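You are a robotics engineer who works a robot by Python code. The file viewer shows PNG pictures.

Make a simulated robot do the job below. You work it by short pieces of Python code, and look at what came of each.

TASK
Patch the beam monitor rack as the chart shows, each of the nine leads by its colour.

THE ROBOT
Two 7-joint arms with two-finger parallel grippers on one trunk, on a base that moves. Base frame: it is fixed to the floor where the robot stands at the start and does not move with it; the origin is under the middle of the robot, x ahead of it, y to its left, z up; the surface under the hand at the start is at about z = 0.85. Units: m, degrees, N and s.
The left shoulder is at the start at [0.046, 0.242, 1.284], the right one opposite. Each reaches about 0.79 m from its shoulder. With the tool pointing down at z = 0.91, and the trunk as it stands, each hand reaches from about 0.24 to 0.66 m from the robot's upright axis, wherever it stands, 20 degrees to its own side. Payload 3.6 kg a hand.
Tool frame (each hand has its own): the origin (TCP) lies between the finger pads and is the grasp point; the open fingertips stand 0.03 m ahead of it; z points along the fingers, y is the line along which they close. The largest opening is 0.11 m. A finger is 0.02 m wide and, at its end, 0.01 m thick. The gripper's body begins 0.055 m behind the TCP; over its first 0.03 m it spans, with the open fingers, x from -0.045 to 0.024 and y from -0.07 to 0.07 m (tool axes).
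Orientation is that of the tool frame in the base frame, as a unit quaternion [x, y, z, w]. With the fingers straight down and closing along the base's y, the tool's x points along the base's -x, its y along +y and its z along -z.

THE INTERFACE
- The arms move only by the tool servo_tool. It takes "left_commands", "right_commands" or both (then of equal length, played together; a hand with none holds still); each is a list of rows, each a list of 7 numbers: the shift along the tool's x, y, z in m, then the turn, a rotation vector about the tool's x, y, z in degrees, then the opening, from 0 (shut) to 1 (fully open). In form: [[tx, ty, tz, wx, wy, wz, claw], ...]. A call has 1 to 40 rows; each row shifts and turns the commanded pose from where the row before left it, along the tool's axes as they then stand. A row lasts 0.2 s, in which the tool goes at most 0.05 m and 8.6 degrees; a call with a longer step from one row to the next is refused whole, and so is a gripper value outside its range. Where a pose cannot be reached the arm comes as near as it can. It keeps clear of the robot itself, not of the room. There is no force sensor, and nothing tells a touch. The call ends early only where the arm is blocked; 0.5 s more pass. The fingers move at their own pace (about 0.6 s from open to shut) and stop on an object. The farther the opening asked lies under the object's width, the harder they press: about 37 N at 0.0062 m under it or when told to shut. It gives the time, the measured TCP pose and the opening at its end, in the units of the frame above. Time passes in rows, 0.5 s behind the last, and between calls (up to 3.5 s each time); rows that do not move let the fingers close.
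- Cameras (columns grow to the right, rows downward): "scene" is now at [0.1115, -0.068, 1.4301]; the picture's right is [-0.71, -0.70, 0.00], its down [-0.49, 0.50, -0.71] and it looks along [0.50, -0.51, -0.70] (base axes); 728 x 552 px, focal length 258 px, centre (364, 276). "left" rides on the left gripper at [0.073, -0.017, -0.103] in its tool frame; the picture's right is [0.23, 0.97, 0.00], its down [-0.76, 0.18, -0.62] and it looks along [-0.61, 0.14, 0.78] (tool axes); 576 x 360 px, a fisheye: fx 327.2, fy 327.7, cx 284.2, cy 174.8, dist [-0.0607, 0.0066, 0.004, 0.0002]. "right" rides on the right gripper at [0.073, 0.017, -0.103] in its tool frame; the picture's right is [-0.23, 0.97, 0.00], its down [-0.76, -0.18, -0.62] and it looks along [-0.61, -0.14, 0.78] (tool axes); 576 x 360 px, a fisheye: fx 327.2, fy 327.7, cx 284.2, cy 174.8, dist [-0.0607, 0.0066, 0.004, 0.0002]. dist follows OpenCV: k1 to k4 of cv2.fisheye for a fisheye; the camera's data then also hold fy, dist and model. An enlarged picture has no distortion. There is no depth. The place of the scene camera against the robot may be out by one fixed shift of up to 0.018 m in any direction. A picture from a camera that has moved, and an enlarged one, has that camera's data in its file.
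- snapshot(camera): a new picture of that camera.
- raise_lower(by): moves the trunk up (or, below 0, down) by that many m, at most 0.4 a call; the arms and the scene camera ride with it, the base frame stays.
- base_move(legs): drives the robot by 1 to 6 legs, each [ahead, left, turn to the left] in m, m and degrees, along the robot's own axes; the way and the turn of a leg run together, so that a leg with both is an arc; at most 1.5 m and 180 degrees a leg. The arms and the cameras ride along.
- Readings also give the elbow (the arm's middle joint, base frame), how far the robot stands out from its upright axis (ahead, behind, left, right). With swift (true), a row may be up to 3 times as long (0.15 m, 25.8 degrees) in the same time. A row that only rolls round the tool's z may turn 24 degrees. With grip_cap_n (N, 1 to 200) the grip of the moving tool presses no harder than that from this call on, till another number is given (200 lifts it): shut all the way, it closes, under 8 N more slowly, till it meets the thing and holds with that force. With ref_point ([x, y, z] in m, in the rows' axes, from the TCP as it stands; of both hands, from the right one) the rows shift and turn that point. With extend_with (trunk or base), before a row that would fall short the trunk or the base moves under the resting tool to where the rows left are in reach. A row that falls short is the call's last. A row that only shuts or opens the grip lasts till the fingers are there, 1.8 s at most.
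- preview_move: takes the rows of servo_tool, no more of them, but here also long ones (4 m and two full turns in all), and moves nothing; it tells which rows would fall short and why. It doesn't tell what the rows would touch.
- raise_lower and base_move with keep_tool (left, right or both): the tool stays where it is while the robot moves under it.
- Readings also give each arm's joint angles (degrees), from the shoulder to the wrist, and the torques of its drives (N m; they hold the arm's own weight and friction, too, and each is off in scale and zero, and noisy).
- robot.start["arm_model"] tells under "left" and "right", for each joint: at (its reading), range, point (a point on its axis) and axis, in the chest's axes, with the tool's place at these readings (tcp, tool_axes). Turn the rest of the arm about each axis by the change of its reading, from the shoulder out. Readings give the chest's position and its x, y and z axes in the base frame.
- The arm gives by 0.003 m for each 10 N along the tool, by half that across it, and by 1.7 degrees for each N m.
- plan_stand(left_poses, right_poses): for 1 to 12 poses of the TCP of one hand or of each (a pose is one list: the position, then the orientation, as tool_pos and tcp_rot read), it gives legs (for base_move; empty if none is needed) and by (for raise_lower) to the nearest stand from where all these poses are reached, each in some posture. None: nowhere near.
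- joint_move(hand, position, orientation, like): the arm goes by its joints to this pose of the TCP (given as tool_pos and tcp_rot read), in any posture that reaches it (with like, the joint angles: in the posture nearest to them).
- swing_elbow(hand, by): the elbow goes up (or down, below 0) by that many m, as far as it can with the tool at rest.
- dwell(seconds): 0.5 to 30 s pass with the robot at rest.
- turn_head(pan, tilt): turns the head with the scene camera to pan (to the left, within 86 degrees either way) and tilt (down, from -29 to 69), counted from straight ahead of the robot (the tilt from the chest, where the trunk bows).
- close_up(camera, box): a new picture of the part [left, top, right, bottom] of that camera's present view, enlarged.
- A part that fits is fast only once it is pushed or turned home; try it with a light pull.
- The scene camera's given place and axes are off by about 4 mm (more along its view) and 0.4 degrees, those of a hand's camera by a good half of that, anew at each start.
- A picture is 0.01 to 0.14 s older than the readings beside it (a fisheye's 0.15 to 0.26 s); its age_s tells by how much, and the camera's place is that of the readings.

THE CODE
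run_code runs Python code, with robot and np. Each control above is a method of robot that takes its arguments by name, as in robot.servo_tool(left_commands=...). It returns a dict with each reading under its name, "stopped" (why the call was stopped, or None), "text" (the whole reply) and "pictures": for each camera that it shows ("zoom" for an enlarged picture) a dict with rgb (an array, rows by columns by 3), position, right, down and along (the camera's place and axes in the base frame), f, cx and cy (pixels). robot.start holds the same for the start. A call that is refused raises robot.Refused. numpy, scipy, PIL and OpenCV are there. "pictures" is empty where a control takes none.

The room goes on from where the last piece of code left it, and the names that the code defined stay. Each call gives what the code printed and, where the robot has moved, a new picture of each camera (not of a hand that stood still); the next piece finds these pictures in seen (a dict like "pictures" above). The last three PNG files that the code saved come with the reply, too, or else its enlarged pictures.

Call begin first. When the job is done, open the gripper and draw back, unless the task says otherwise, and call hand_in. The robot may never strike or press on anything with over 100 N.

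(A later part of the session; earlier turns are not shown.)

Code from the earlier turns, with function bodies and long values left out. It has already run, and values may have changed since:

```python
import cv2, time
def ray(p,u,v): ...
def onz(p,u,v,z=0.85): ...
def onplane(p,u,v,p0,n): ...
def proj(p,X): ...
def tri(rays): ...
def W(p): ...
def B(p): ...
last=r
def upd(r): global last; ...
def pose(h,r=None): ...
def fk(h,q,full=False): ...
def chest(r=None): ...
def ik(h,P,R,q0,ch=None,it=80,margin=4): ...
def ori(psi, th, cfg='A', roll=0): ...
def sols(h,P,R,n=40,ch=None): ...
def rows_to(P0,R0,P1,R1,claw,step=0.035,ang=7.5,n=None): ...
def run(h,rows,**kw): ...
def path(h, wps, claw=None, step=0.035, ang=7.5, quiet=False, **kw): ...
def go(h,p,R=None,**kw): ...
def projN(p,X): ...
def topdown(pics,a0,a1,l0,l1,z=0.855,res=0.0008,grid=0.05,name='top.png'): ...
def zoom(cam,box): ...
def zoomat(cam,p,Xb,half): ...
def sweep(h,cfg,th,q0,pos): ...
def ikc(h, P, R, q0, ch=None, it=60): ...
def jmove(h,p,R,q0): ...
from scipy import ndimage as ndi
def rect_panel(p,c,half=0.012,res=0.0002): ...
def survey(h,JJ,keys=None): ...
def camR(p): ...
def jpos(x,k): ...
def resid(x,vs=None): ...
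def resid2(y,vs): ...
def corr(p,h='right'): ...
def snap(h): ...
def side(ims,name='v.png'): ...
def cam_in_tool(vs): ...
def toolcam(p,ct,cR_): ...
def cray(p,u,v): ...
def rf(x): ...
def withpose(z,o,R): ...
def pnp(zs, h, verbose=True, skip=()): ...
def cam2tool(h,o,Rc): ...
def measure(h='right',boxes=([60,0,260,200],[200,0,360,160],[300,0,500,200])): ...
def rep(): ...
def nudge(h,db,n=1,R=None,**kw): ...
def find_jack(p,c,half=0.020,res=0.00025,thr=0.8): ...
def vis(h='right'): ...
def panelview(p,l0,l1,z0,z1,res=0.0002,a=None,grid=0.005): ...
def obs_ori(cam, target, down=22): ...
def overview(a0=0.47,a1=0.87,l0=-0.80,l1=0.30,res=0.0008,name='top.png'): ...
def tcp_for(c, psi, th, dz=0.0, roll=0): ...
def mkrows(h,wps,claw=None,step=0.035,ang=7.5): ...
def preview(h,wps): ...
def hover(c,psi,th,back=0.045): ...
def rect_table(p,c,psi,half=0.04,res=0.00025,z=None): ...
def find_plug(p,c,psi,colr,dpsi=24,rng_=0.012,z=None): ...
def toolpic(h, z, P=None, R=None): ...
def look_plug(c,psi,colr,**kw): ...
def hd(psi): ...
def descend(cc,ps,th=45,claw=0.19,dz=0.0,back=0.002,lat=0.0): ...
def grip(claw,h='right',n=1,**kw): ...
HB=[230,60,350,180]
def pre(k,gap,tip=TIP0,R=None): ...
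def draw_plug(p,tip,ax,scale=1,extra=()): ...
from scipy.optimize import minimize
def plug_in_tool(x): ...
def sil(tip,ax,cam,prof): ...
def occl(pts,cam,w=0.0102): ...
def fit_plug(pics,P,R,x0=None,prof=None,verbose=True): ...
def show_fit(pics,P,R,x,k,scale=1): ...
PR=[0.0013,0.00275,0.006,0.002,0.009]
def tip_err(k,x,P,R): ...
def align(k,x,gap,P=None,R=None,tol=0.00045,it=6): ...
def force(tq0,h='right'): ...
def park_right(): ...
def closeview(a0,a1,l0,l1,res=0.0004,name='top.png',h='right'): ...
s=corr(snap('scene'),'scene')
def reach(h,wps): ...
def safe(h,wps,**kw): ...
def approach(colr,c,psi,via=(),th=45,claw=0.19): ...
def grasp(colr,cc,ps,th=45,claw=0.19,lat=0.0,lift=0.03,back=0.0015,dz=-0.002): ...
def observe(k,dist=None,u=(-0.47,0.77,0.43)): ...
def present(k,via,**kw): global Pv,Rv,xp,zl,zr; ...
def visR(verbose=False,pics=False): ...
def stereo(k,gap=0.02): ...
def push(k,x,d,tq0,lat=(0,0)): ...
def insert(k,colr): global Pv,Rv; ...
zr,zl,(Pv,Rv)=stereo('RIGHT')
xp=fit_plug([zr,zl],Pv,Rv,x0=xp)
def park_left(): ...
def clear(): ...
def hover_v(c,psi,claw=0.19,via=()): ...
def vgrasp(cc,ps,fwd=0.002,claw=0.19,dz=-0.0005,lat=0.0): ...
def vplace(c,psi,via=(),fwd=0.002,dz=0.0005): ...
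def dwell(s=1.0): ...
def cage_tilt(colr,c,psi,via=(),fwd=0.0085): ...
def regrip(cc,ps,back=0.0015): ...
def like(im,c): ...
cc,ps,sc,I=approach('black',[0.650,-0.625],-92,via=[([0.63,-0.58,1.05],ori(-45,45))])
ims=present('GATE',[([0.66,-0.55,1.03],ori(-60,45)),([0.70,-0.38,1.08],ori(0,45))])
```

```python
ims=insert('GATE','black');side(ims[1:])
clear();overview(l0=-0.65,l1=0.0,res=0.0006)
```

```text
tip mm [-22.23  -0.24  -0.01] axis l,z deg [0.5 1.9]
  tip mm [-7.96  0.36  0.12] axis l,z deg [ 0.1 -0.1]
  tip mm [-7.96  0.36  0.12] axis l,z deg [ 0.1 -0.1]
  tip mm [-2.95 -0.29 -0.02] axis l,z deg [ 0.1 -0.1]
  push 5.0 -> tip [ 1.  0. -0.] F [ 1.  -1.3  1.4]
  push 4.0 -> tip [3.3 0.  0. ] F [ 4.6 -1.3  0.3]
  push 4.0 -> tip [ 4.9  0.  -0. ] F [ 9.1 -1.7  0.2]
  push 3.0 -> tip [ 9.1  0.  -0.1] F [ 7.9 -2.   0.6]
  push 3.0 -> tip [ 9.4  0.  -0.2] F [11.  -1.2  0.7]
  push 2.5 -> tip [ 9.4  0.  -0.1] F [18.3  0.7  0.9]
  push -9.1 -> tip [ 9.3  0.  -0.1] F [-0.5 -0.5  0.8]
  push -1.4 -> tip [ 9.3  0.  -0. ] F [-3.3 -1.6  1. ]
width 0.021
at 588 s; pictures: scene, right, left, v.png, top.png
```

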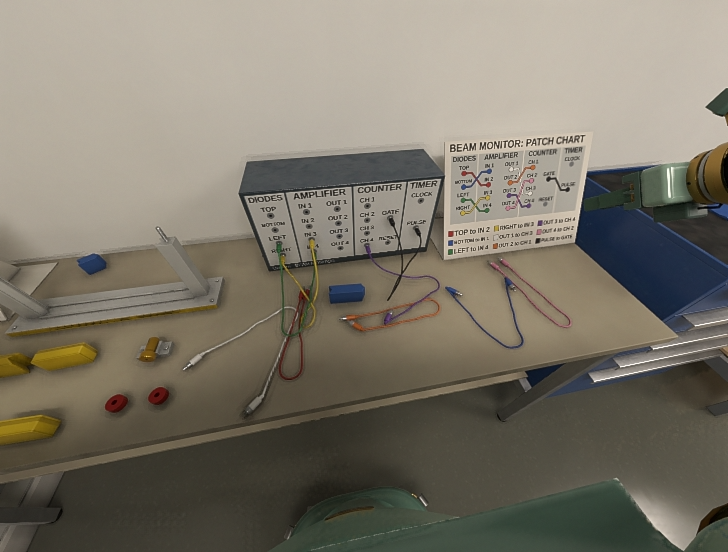

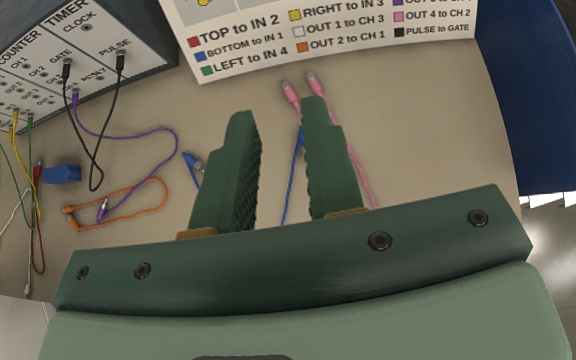

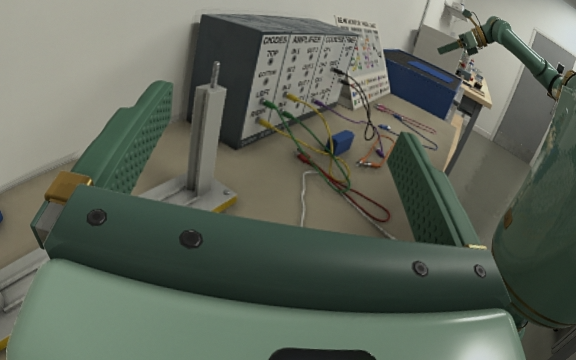

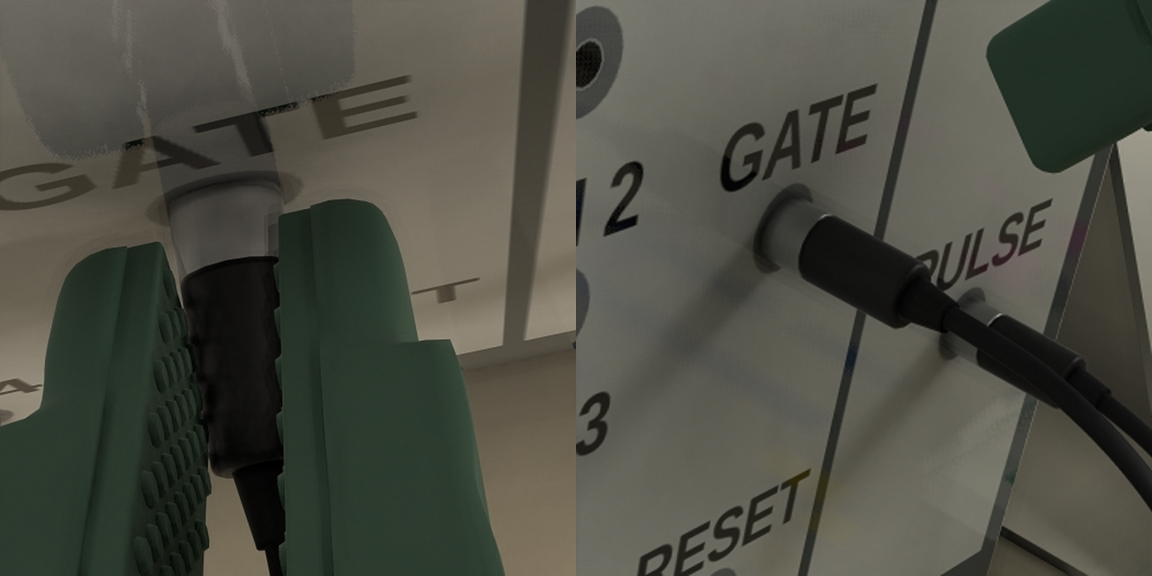

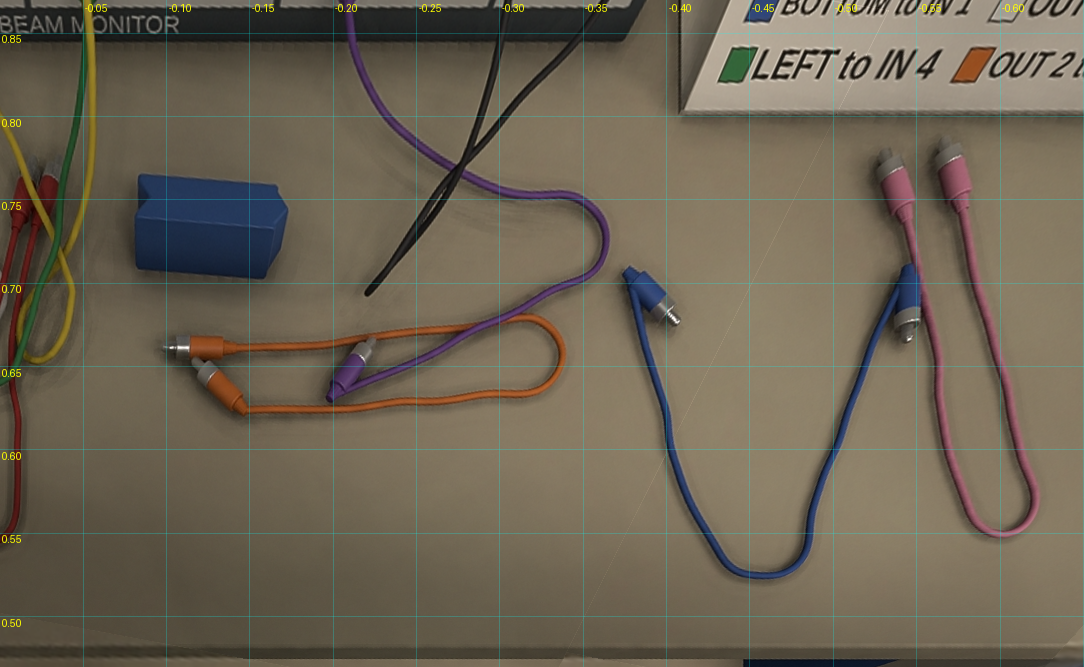

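```python
cc,ps,sc,I=approach('pink',[0.760,-0.573],10)
side([I]);assert sc>0.6
z0,z1=grasp('pink',cc,ps,lift=0.04)
safe('right',[([0.70,-0.60,1.05],ori(0,45)),([0.66,-0.62,1.22],ori(0,60)),([0.66,-0.60,1.40],ori(0,80))],step=0.018);dwell(1.0)
s=corr(snap('scene'),'scene');side([I,z1,zoomat('scene',s,[0.63,-0.55,1.0],130)])
```

```text
right at [ 0.7162 -0.5772  0.9128] err mm [1.6 3.8 2.3] deg 0.24 w 0.021 q [83.4, 78.4, -104.6, 88.5, 90.9, -19.7, -172.8]
pink centre [ 0.7646 -0.5719] heading 15.0 score 0.92
right at [ 0.7164 -0.5743  0.9077] err mm [-33.    1.7  31.1] deg 5.62 w 0.021 q [89.3, 75.9, -114.6, 86.9, 87.8, -15.0, -170.4]
width 0.0001
Traceback (most recent call last):
  File "code74", line 4, in <module>
    z0,z1=grasp('pink',cc,ps,lift=0.04)
          ~~~~~^^^^^^^^^^^^^^^^^^^^^^^^
  File "code50", line 19, in grasp
    if not 0.0088<r['right_width']<0.0118: side([z0,zoom('right',HB)]);raise RuntimeError('grip width')
                                                                       ^^^^^^^^^^^^^^^^^^^^^^^^^^^^^^^^
RuntimeError: grip width
at 594 s; pictures: scene, right, v.png
```

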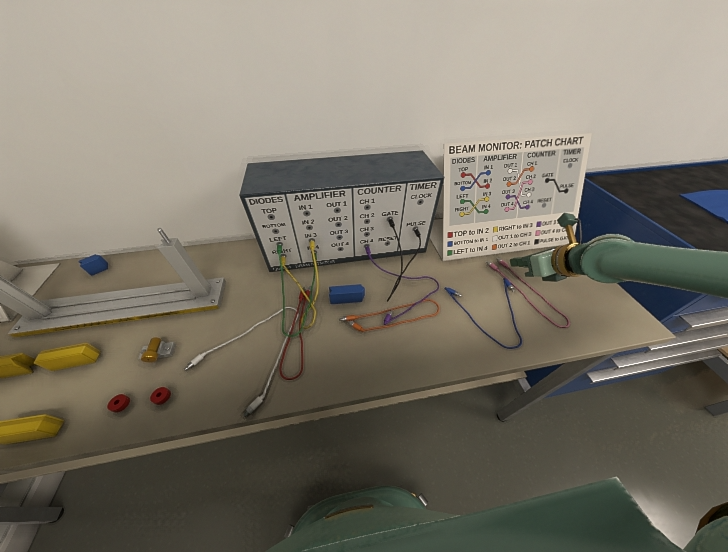

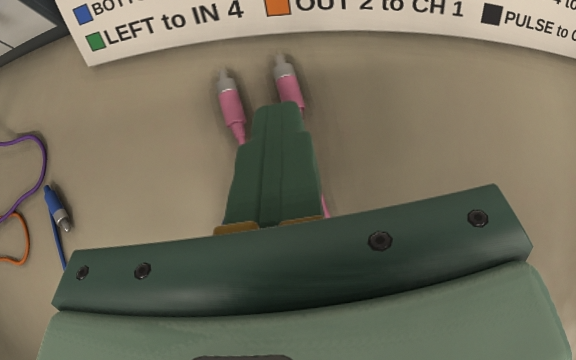

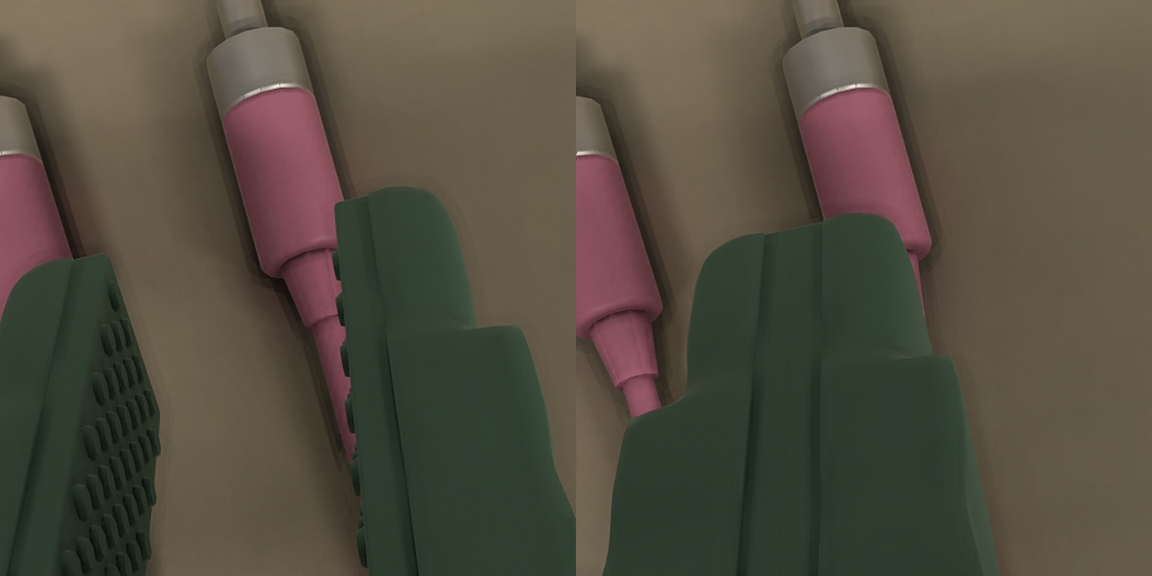

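```python
def descend(cc,ps,th=45,claw=0.19,dz=0.0,back=0.002,lat=0.0):
    c=cc-hd(ps)*back+hd(ps+90)*lat
    P,R=tcp_for(c,ps,th,dz)
    reach('right',[(P+[0,0,0.016],R),(P,R)])
    safe('right',[(P+[0,0,0.016],R)],claw=claw,step=0.02,quiet=True)
    r=safe('right',[(P,R)],step=0.006);return P,R
def base_to(l,a=0.185):
    x,y,hdg=last['robot x, y, heading'];d=W([a,l,0])[:2]-[x,y];t=np.radians(hdg)
    r=upd(robot.base_move(legs=[[float(d@[np.cos(t),np.sin(t)]),float(d@[-np.sin(t),np.cos(t)]),0]]));print('base',B([*r['robot x, y, heading'][:2],0])[:2],r['robot x, y, heading'][2])
safe('right',[([0.70,-0.52,1.0],ori(-5,45))],claw=0.19)
base_to(-0.22)
cc,ps,sc,I=approach('pink',cc,ps)
side([I]);assert sc>0.6
z0,z1=grasp('pink',cc,ps,lift=0.04)
safe('right',[([0.71,-0.60,1.05],ori(0,45)),([0.68,-0.62,1.22],ori(0,60)),([0.68,-0.60,1.40],ori(0,80))],step=0.018);dwell(1.0)
s=corr(snap('scene'),'scene');side([I,z1,zoomat('scene',s,[0.63,-0.55,1.0],130)])
```

```text
right at [ 0.7006 -0.5225  0.9996] err mm [ 0.6 -2.5 -0.4] deg 0.61 w 0.0211 q [95.1, 82.2, -104.2, 111.2, 60.3, -48.3, -113.5]
base [ 0.1804 -0.2257] -22.9
right at [ 0.7199 -0.5803  0.9121] err mm [-0.2  3.5  1.6] deg 0.32 w 0.0211 q [81.9, 69.6, -104.3, 104.1, 47.1, -30.8, -121.1]
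pink centre [ 0.7634 -0.5712] heading 16.0 score 0.92
right at [ 0.7484 -0.5759  0.8784] err mm [ 0.2 -0.3  1.8] deg 0.20 w 0.0211 q [78.8, 62.5, -104.6, 93.6, 46.0, -24.7, -123.6]
width 0.0098
right at [ 0.6784 -0.5975  1.3991] err mm [-1.6  2.5 -0.9] deg 0.41 w 0.0098 q [125.6, 78.2, -77.7, 120.2, 81.1, -73.9, -111.7]
at 613 s; pictures: scene, right, left, v.png
```

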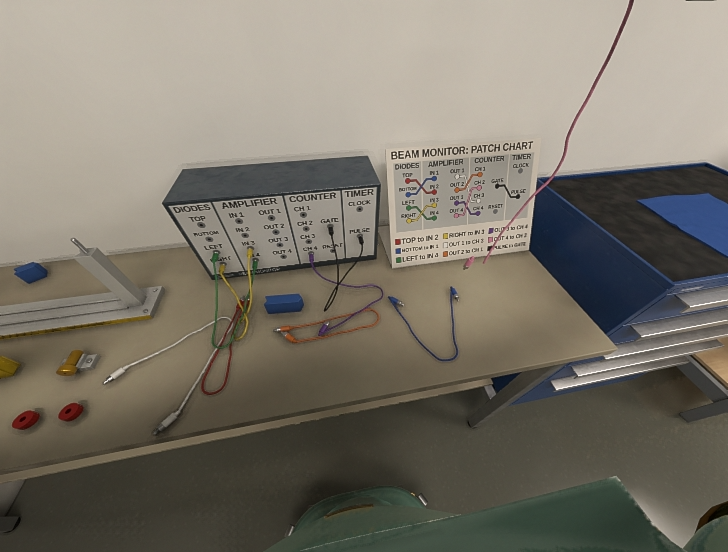

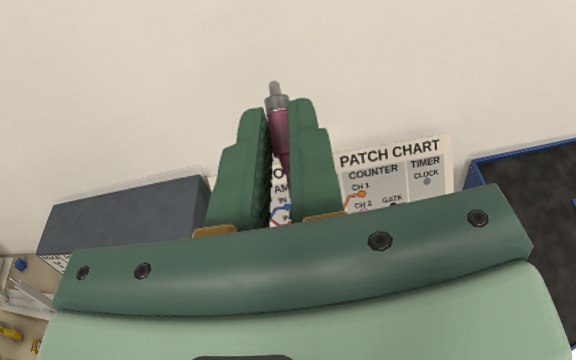

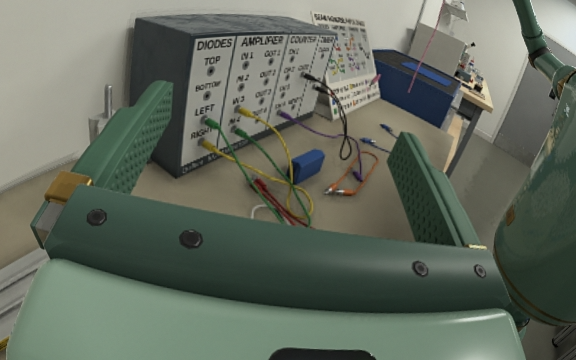

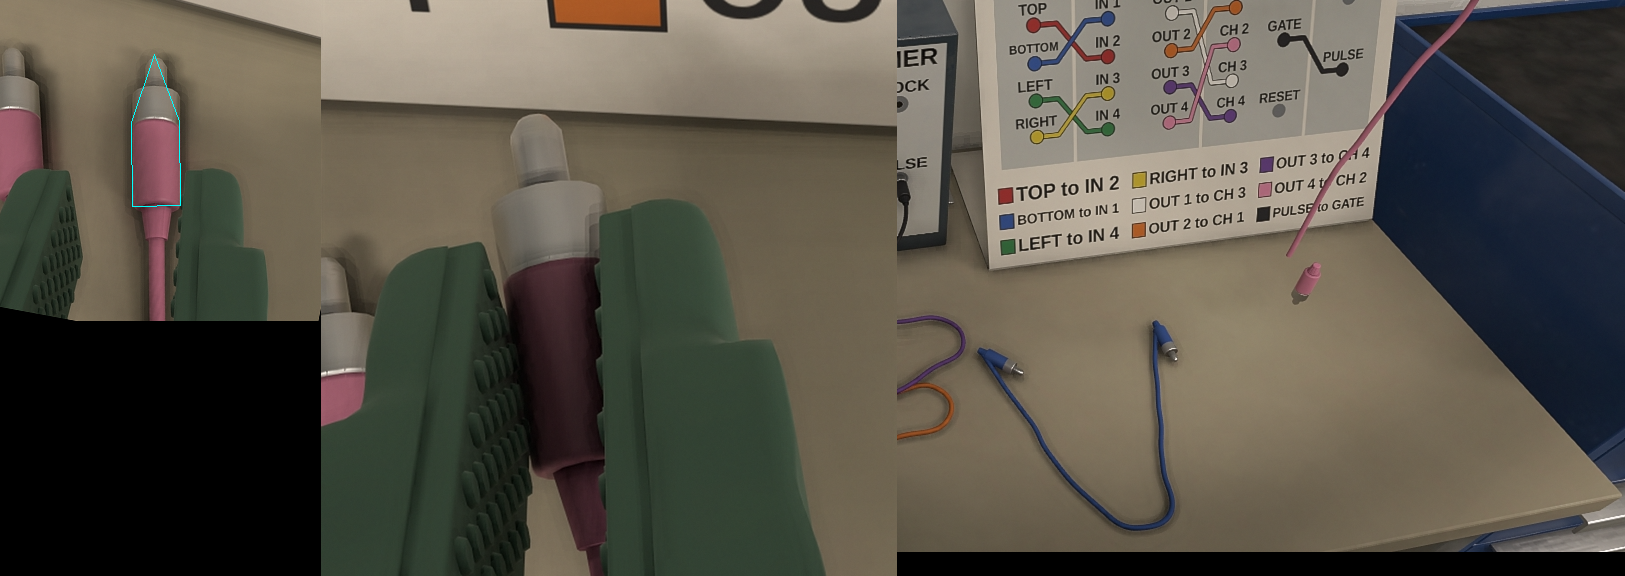

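```python
base_to(-0.08)
park_left()
safe('right',[([0.66,-0.29,1.40],ori(0,80))],step=0.01);dwell(8)
s=corr(snap('scene'),'scene');pl=corr(snap('left'),'left')
za=zoomat('scene',s,[0.62,-0.29,0.95],110);zb=zoomat('left',pl,[0.62,-0.29,0.95],60);side([za,zb])
```

```text
base [ 0.1868 -0.0758] -22.8
right at [ 0.6587 -0.2893  1.4002] err mm [-1.3  0.7  0.2] deg 0.29 w 0.0098 q [131.7, 54.9, -80.7, 129.6, 84.6, -101.4, -74.3]
at 636 s; pictures: scene, right, left, v.png
```

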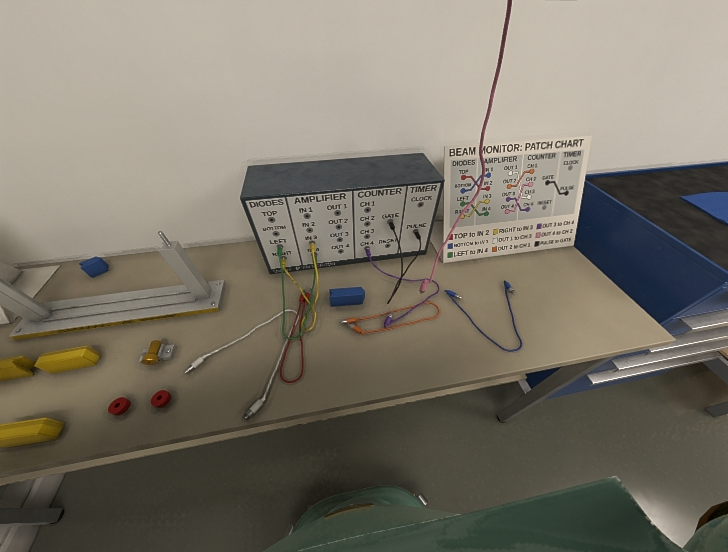

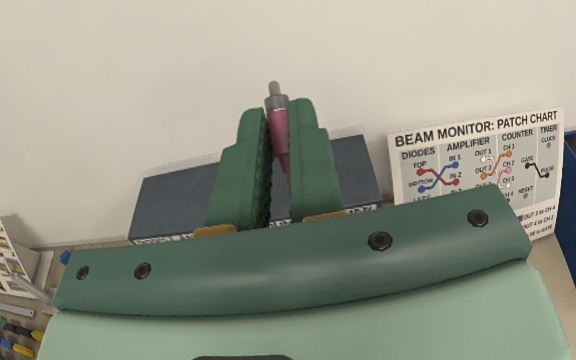

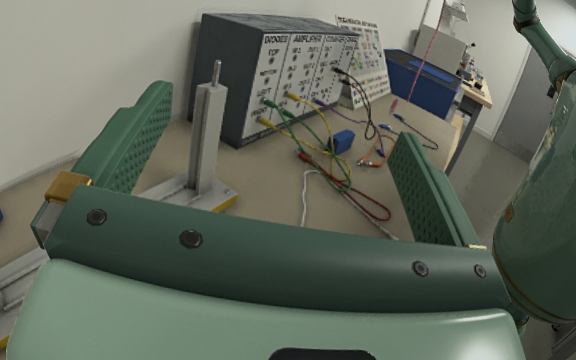

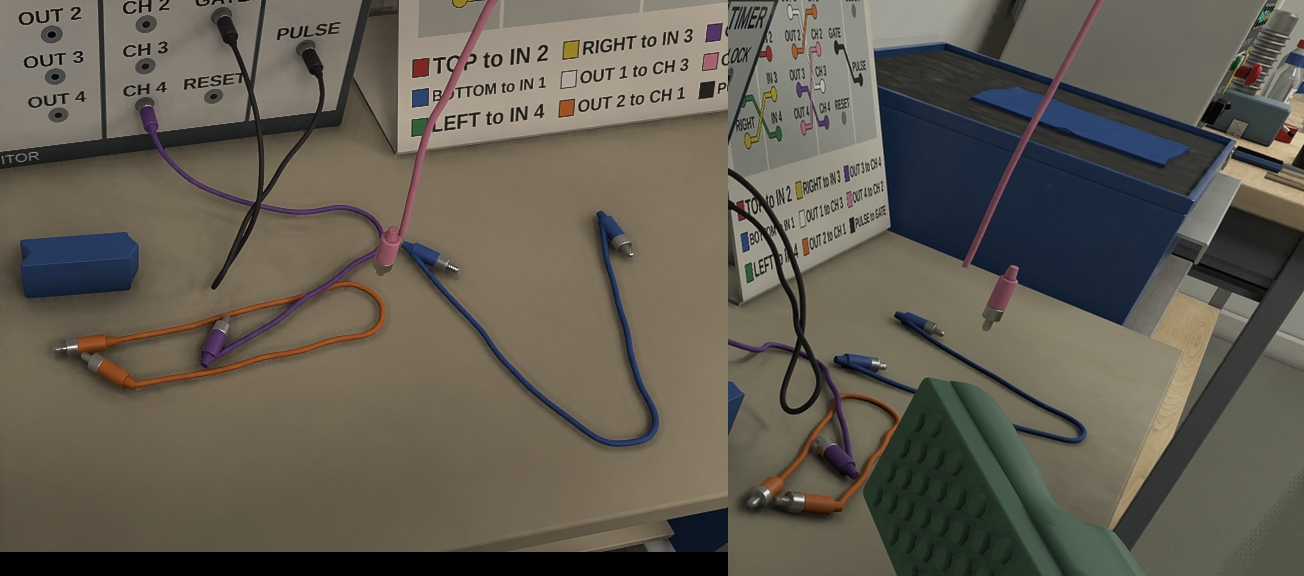

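```python
safe('right',[([0.65,-0.29,1.40],ori(-35,75)),([0.595,-0.31,1.39],ori(-70,70))],step=0.008,ang=4);dwell(2)
safe('right',[([0.595,-0.31,1.33],ori(-70,70))],step=0.008,quiet=True);dwell(2)
s=corr(snap('scene'),'scene');za=zoomat('scene',s,[0.6,-0.25,0.87],100)
safe('right',[([0.595,-0.24,1.29],ori(-70,65)),([0.60,-0.16,1.22],ori(-60,55))],step=0.008);dwell(1)
s=corr(snap('scene'),'scene');side([za,zoomat('scene',s,[0.6,-0.25,0.87],100)])
```

```text
right at [ 0.5952 -0.3096  1.3888] err mm [ 0.2  0.4 -1.2] deg 0.09 w 0.0098 q [169.7, 12.4, -130.8, 106.4, 160.0, -148.4, 0.3]
right at [ 0.6003 -0.1595  1.2197] err mm [ 0.3  0.5 -0.3] deg 0.30 w 0.0098 q [148.0, -3.1, -117.5, 104.6, 154.8, -130.4, 11.5]
at 660 s; pictures: scene, right, v.png
```

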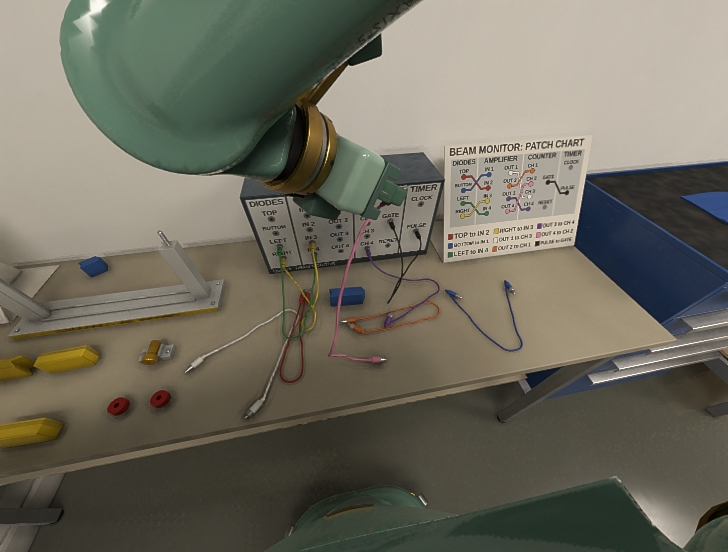

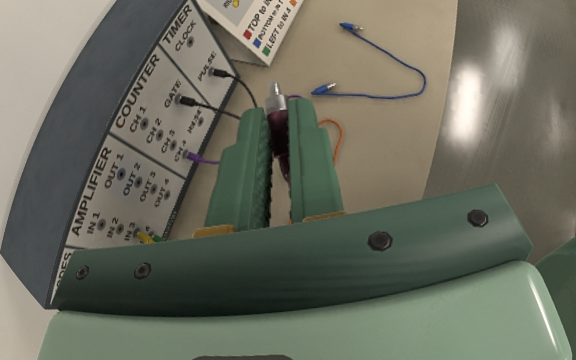

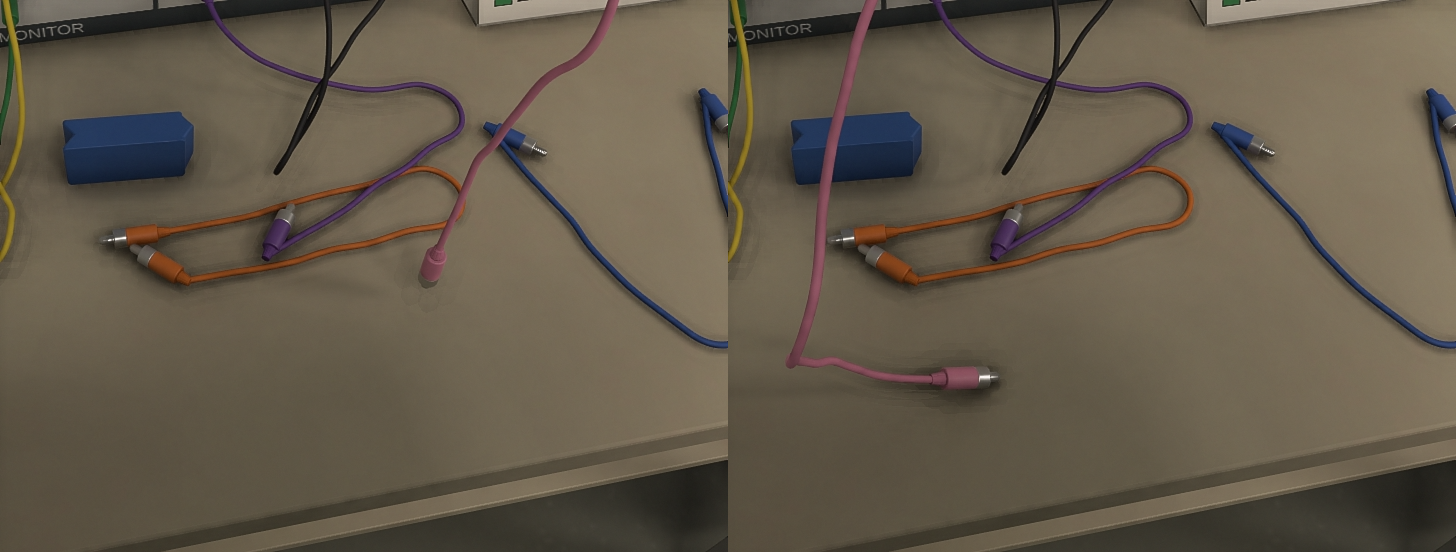

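```python
ims=present('OUT4',[([0.68,-0.135,1.12],ori(-30,45)),([0.74,-0.126,1.0],ori(0,45))]);side(ims)
```

```text
right at [ 0.7846 -0.1253  0.9272] err mm [0.5 1.  1.1] deg 0.11 w 0.0098 q [83.7, 17.0, -101.7, 88.3, 53.2, -79.9, -67.5]
right pnp ['IN2', 'OUT3', 'OUT4', 'CH3', 'RESET'] rms mm 0.014 shift [-3.  0.  1.] [0.07 0.05 0.02]
left pnp ['IN2', 'OUT2', 'OUT3', 'CH2', 'CH3', 'RESET'] rms mm 0.006 shift [-0.2  3.5  0.5] [-0.24 -0.15 -0.21]
plug in hand: along -1.13 lat -0.10 up -1.00 mm, pitch 2.6 yaw -0.5 deg [0.72 0.41]
(array([-0.0238,  0.0003,  0.0011]), array([0.999 , 0.01  , 0.0429]))
at 669 s; pictures: scene, right, left, v.png
```

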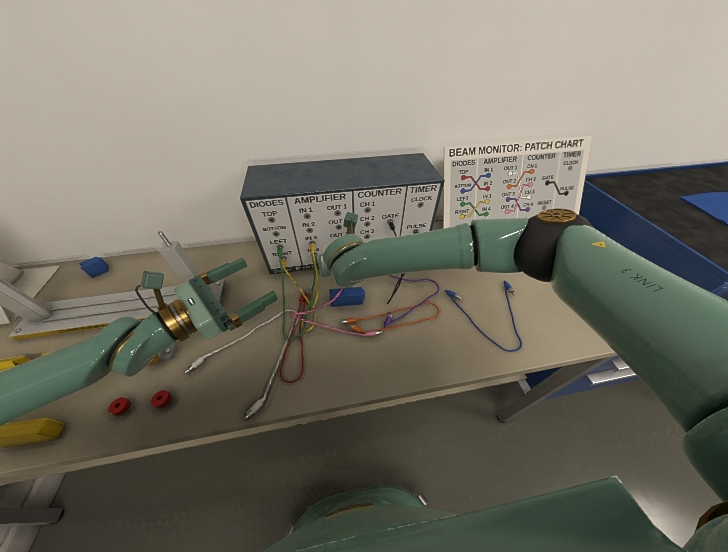

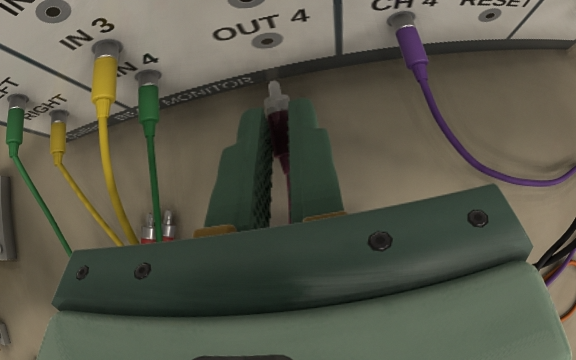

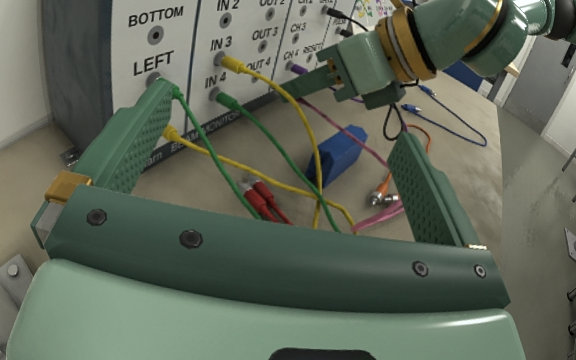

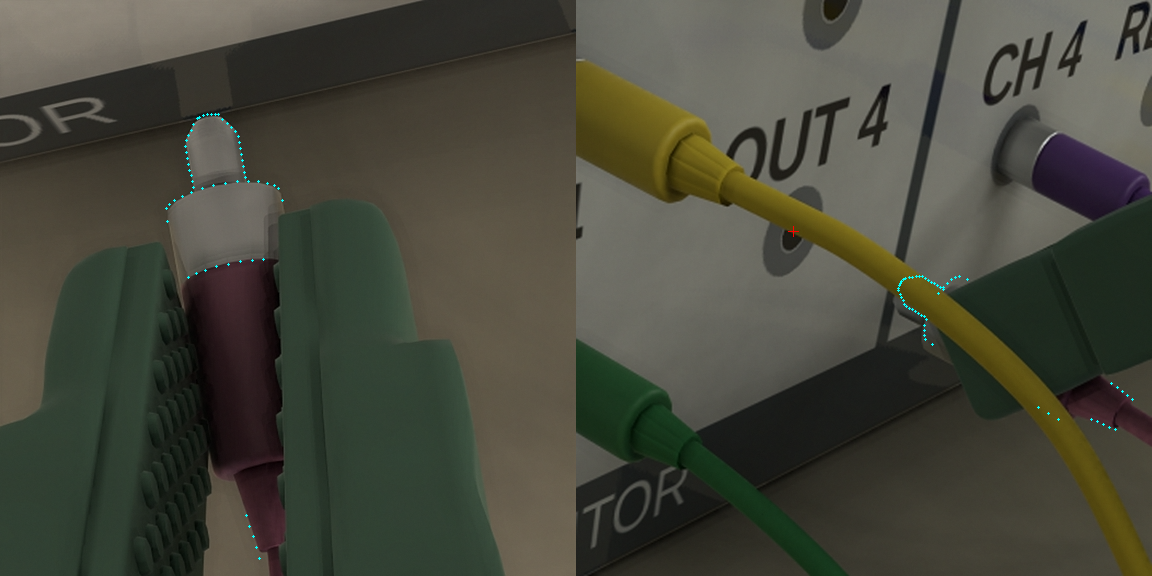

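```python
def remeasure(k,**kw):
    global zr,zl,Pv,Rv,xp
    observe(k,**kw);dwell(0.9)
    zr,zl,(Pv,Rv)=stereo(k);xp=fit_plug([zr,zl],Pv,Rv,x0=[0,0,-0.001,0,0]);print(tip_err(k,xp,Pv,Rv))
    return show_fit([zr,zl],Pv,Rv,xp,k)
side(remeasure('OUT4',u=(-0.38,0.69,0.61),dist=0.40))
```

```text
right pnp ['IN2', 'OUT3', 'OUT4', 'CH3', 'RESET'] rms mm 0.013 shift [-3. -0.  1.] [0.08 0.04 0.01]
left pnp ['IN2', 'OUT2', 'OUT3', 'OUT4', 'CH2', 'CH3', 'RESET'] rms mm 0.019 shift [-0.6  2.7  1. ] [-0.19 -0.16 -0.18]
plug in hand: along -0.40 lat -0.33 up -2.92 mm, pitch 3.0 yaw -0.6 deg [0.74 0.59]
(array([-0.0231,  0.0005, -0.0006]), array([0.9987, 0.011 , 0.0495]))
at 671 s; pictures: scene, left, v.png
```

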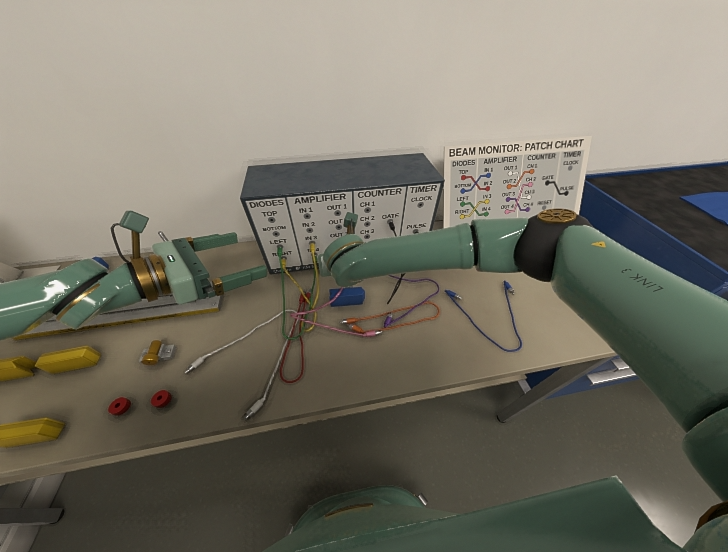

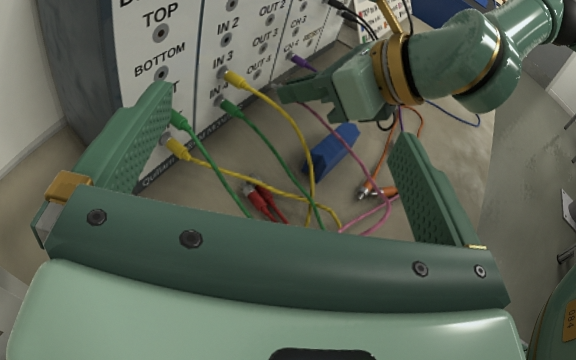

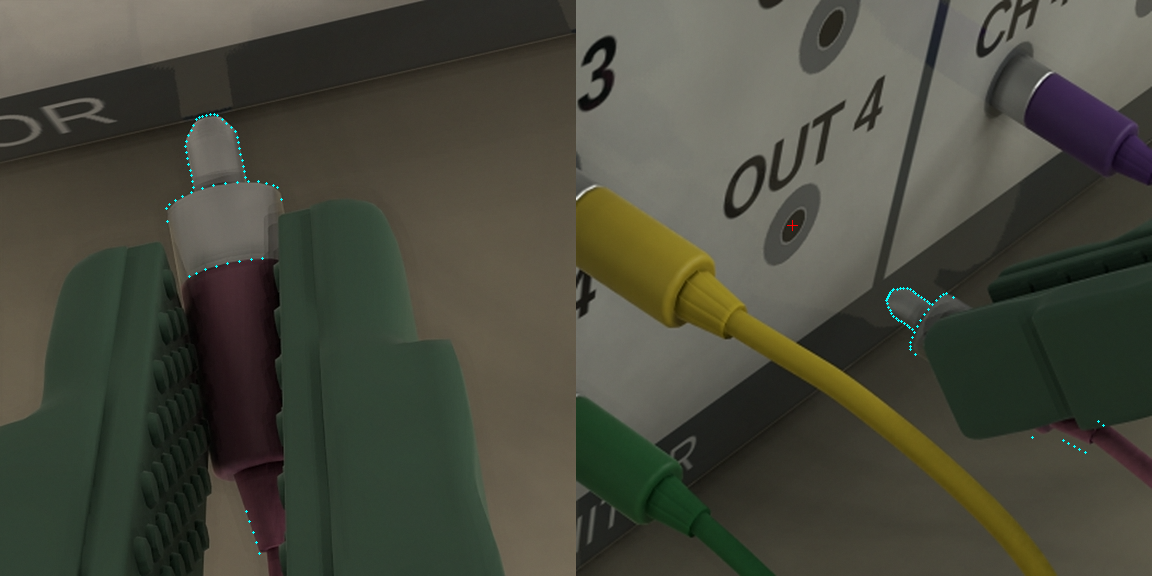

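```python
def fit_plug(pics,P,R,x0=None,prof=None,verbose=True):
    prof=prof or PR
    cams=[R.T@(p['position']-P) for p in pics]
    def grads(p,sg):
        f=np.log(p['rgb'].astype(np.float32)+25)
        return [ndi.gaussian_filter(f,(sg,sg,0),order=o)*sg*2.5 for o in ((0,1,0),(1,0,0))]
    def score(x,GR,vis,det=False):
        tip,ax=plug_in_tool(x);tot=0;parts=[]
        for p,cam,(gx,gy),vs in zip(pics,cams,GR,vis):
            pts,nr,wt=sil(tip,ax,cam,prof);pts,nr,wt=pts[vs],nr[vs],wt[vs]
            uv=projN(p,pts@R.T+P);n2=projN(p,(pts+nr*1e-4)@R.T+P)-uv;n2/=np.linalg.norm(n2,axis=1)[:,None]
            mx=uv[:,0].astype(np.float32)[None];my=uv[:,1].astype(np.float32)[None]
            g=cv2.remap(gx,mx,my,cv2.INTER_LINEAR)[0]*n2[:,:1]+cv2.remap(gy,mx,my,cv2.INTER_LINEAR)[0]*n2[:,1:]
            g=np.linalg.norm(g,axis=1);sc=(wt*g/(g+0.2)).sum()/wt.sum();tot+=sc;parts.append(sc)
        if det: return parts
        return -tot+0.004*((x[1]/0.0004)**2+(x[4]/0.012)**2+(x[3]/0.06)**2)
    sc=np.array([1e-3,3e-4,1e-3,0.03,0.01]);x=np.array([0,0,-0.001,0,0.]) if x0 is None else np.array(x0,float)
    def visb(x):
        tip,ax=plug_in_tool(x);return [~occl(sil(tip,ax,c,prof)[0],c) for c in cams]
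    G25=[grads(p,2.5) for p in pics];G12=[grads(p,1.2) for p in pics];vs=visb(x)
    def nm(x,GR,vs,st):
        s=minimize(lambda y:score(y*sc,GR,vs),x/sc,method='Nelder-Mead',options=dict(initial_simplex=x/sc+np.r_[np.zeros((1,5)),np.eye(5)*st],xatol=0.02,fatol=2e-4));return s.x*sc,s.fun
    cand=sorted([(score(x+[a,0,u,pt,0],G25,vs),a,u,pt) for a in np.arange(-0.003,0.0031,0.0005) for u in np.arange(-0.0025,0.0026,0.0005) for pt in (-0.06,0,0.06)])
    x=x+[cand[0][1],0,cand[0][2],cand[0][3],0];x,_=nm(x,G25,visb(x),0.4);vs=visb(x)
    res=[nm(x+[0,0,-0.0295*d,d,0],G12,vs,0.2) for d in np.radians([-5,-3.5,-2,0,2,3.5,5])]
    x=min(res,key=lambda r:r[1])[0]
    if verbose: print('plug in hand: along %.2f lat %.2f up %.2f mm, pitch %.1f yaw %.1f deg'%(*(x[:3]*1e3),*np.degrees(x[3:])),np.round(score(x,G12,vs,True),2))
    return x
xp=fit_plug([zr,zl],Pv,Rv);print(tip_err('OUT4',xp,Pv,Rv));side([show_fit([zr,zl],Pv,Rv,xp,'OUT4')[1].crop((200,150,576,520))])
```

```text
plug in hand: along -0.39 lat -0.33 up -2.96 mm, pitch 3.0 yaw -0.6 deg [0.74 0.59]
(array([-0.0231,  0.0005, -0.0006]), array([0.9987, 0.0111, 0.0506]))
at 671 s; pictures: v.png
```

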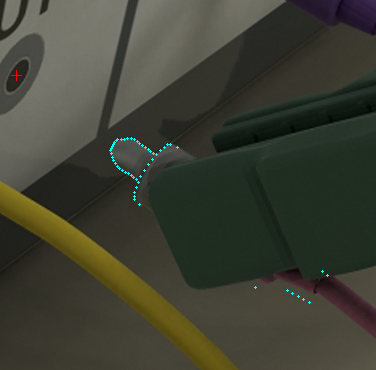

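```python
_sil=sil
def sil(tip,ax,cam,prof):
    pts,nr,wt=_sil(tip,ax,cam,prof)
    if np.linalg.norm(cam)>0.2:
        u=(tip-pts)@ax;wt=np.where(u>0.04,wt*6,np.where(u>0.03,wt*3,wt))
    return pts,nr,wt
xp=fit_plug([zr,zl],Pv,Rv);print(tip_err('OUT4',xp,Pv,Rv));a,b=show_fit([zr,zl],Pv,Rv,xp,'OUT4');side([a.crop((100,80,400,576)),b.crop((200,150,576,520))])
```

```text
plug in hand: along -0.61 lat -0.11 up -1.77 mm, pitch 0.6 yaw -1.1 deg [0.65 0.6 ]
(array([-0.0233,  0.0006, -0.0006]), array([0.9998, 0.0196, 0.0087]))
at 671 s; pictures: v.png
```

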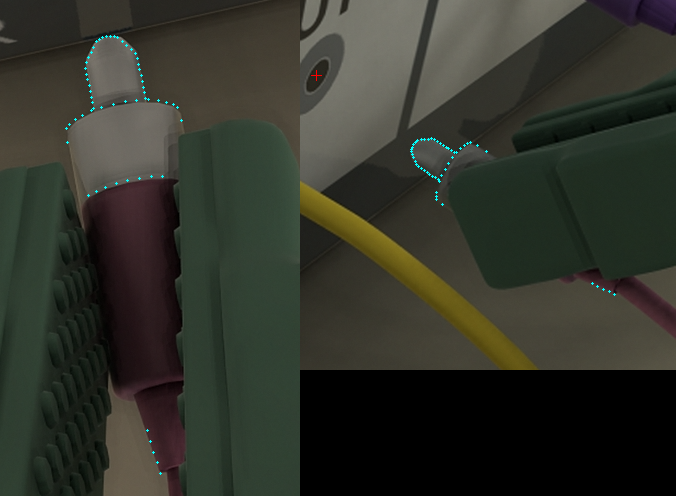

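```python
ims=insert('OUT4','pink');side(ims[1:])
clear();overview(l0=-0.6,l1=0.3,res=0.0007)
```

```text
tip mm [-23.26   0.57  -0.64] axis l,z deg [1.1 0.5]
  tip mm [-8.43 -0.7  -0.34] axis l,z deg [0.1 0.4]
  tip mm [-8.43 -0.7  -0.34] axis l,z deg [0.1 0.4]
  tip mm [-3.42  0.67  0.28] axis l,z deg [0.1 0.3]
  tip mm [-4.08 -0.04 -0.36] axis l,z deg [0.1 0.3]
  push 6.1 -> tip [1.6 0.  0.1] F [ 3.3  0.7 -1.8]
  push 4.0 -> tip [4.2 0.  0.1] F [ 7.6  2.3 -1.7]
  push 3.0 -> tip [5.2 0.  0.1] F [10.6  3.  -1.6]
  push 3.0 -> tip [9.3 0.  0.1] F [ 8.2  1.8 -1.3]
  push 2.5 -> tip [9.5 0.  0. ] F [14.4  3.  -2. ]
  push -7.2 -> tip [ 9.5 -0.   0.1] F [-1.1  0.5 -2.9]
  push -1.1 -> tip [ 9.5 -0.   0.1] F [-4.  -0.8 -1.2]
width 0.0209
at 698 s; pictures: scene, right, left, v.png, top.png
```

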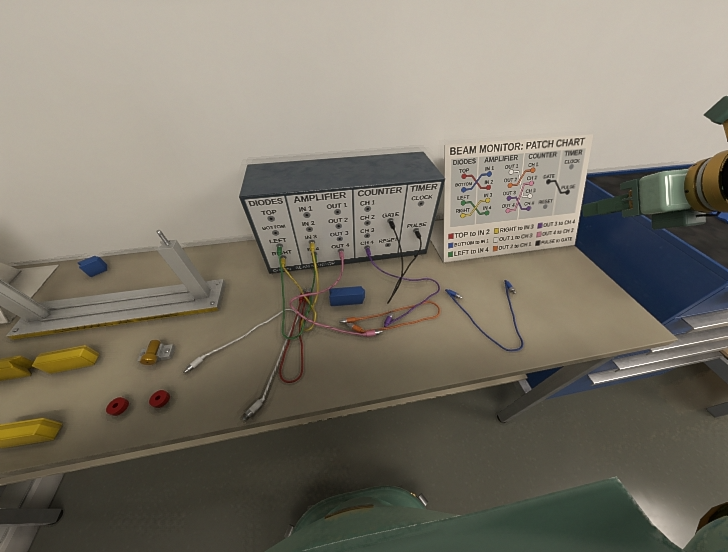

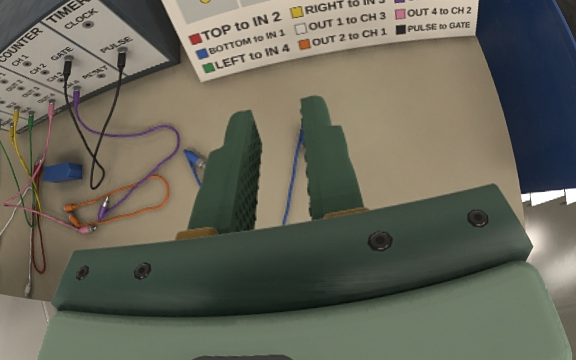

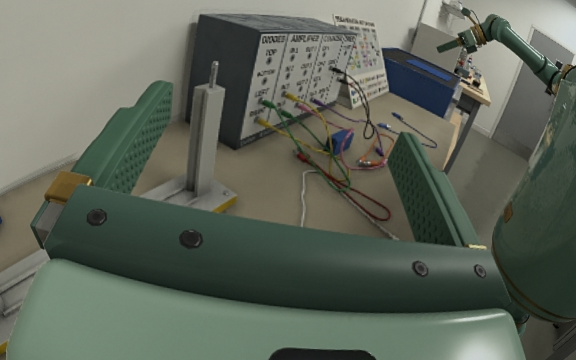

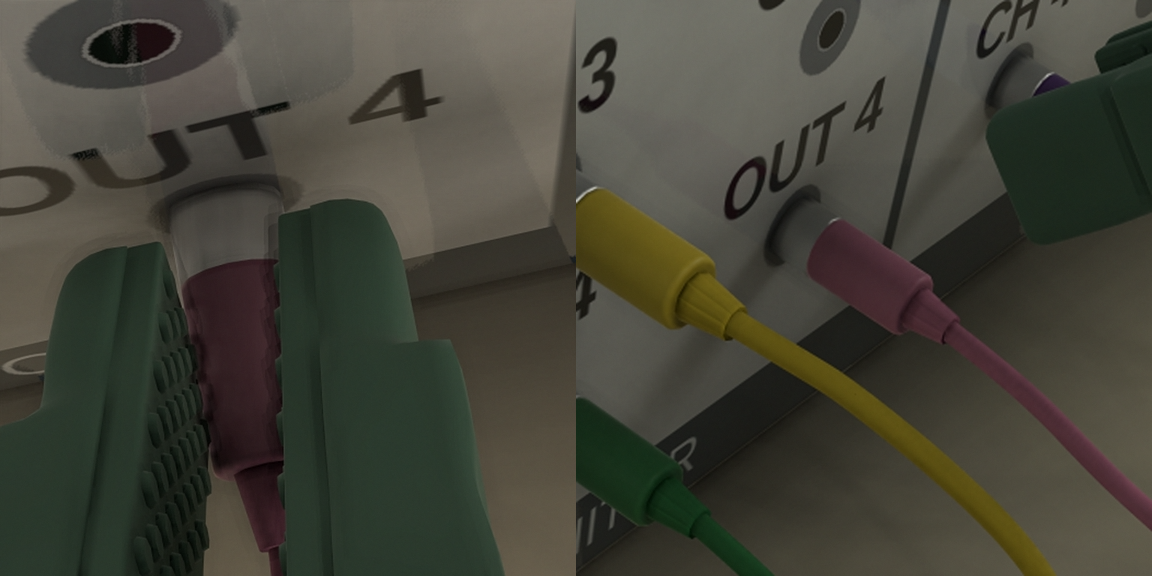

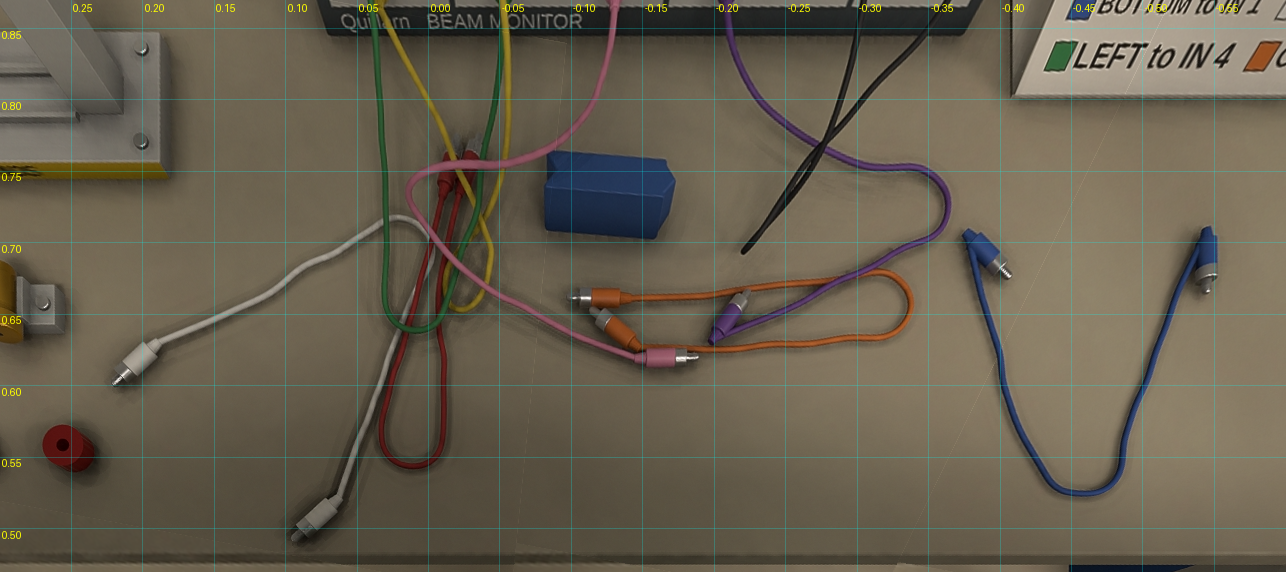

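```python
hover_v([0.648,-0.212],-35,via=[([0.63,-0.33,1.07],ori(-20,15))])
cc,ps,sc,I=look_plug([0.648,-0.212],-35,'purple')
side([I,closeview(0.58,0.72,-0.30,-0.13,res=0.0003,name=None)])
```

```text
right at [ 0.6395 -0.2038  0.9147] err mm [ 1.3  1.3 -0.8] deg 0.21 w 0.0209 q [85.9, 32.2, -98.1, 101.9, 106.4, -94.0, -46.0]
purple centre [ 0.6468 -0.2063] heading -35.0 score 0.78
at 702 s; pictures: scene, right, v.png
```

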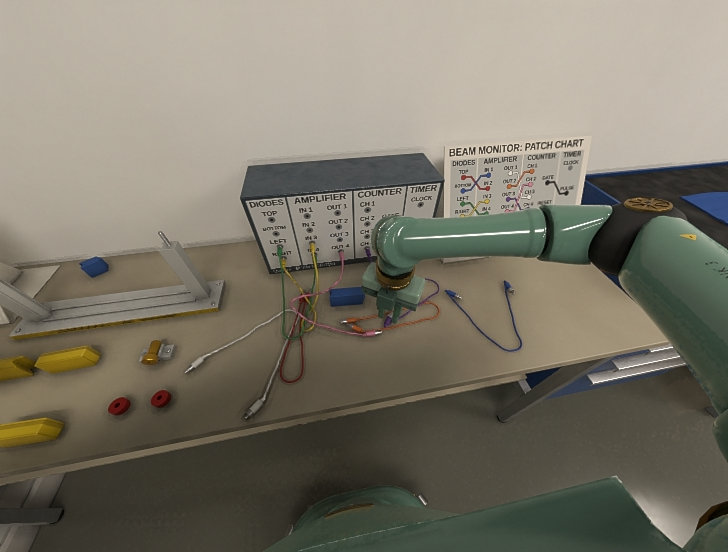

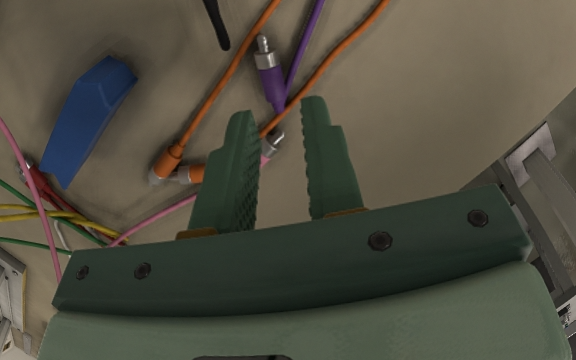

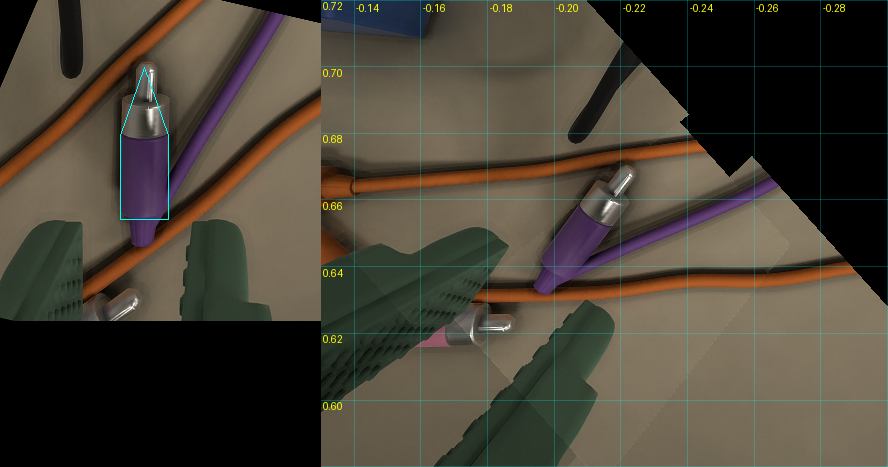

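```python
grip(0.135)
c=cc+hd(ps)*0.0215
P,R=tcp_for(c,ps,0,0.011);safe('right',[(P,R)],step=0.01);dwell(0.6)
cc,ps2,sc,I=look_plug(cc,ps,'purple')
P,R=tcp_for(cc+hd(ps)*0.0215,ps,0,0.0022);safe('right',[(P,R)],step=0.004);dwell(0.6);z0=zoom('right',HB)
grip(0.0);z1=zoom('right',HB);nudge('right',[0,0,0.02],n=3);dwell(0.6);side([z0,z1,zoom('right',HB)]);print(last['right_width'])
```

```text
width 0.0152
right at [ 0.6623 -0.2203  0.8924] err mm [-2.1 -1.6  0.9] deg 0.18 w 0.0152 q [82.8, 32.1, -97.2, 95.2, 103.8, -91.7, -53.1]
purple centre [ 0.6458 -0.2065] heading -36.0 score 0.63
right at [ 0.6623 -0.2186  0.8839] err mm [-1.1  0.2  1.2] deg 0.24 w 0.0152 q [81.8, 31.5, -97.2, 94.2, 102.7, -91.0, -53.5]
width 0.0108
0.0107
at 711 s; pictures: scene, right, v.png
```

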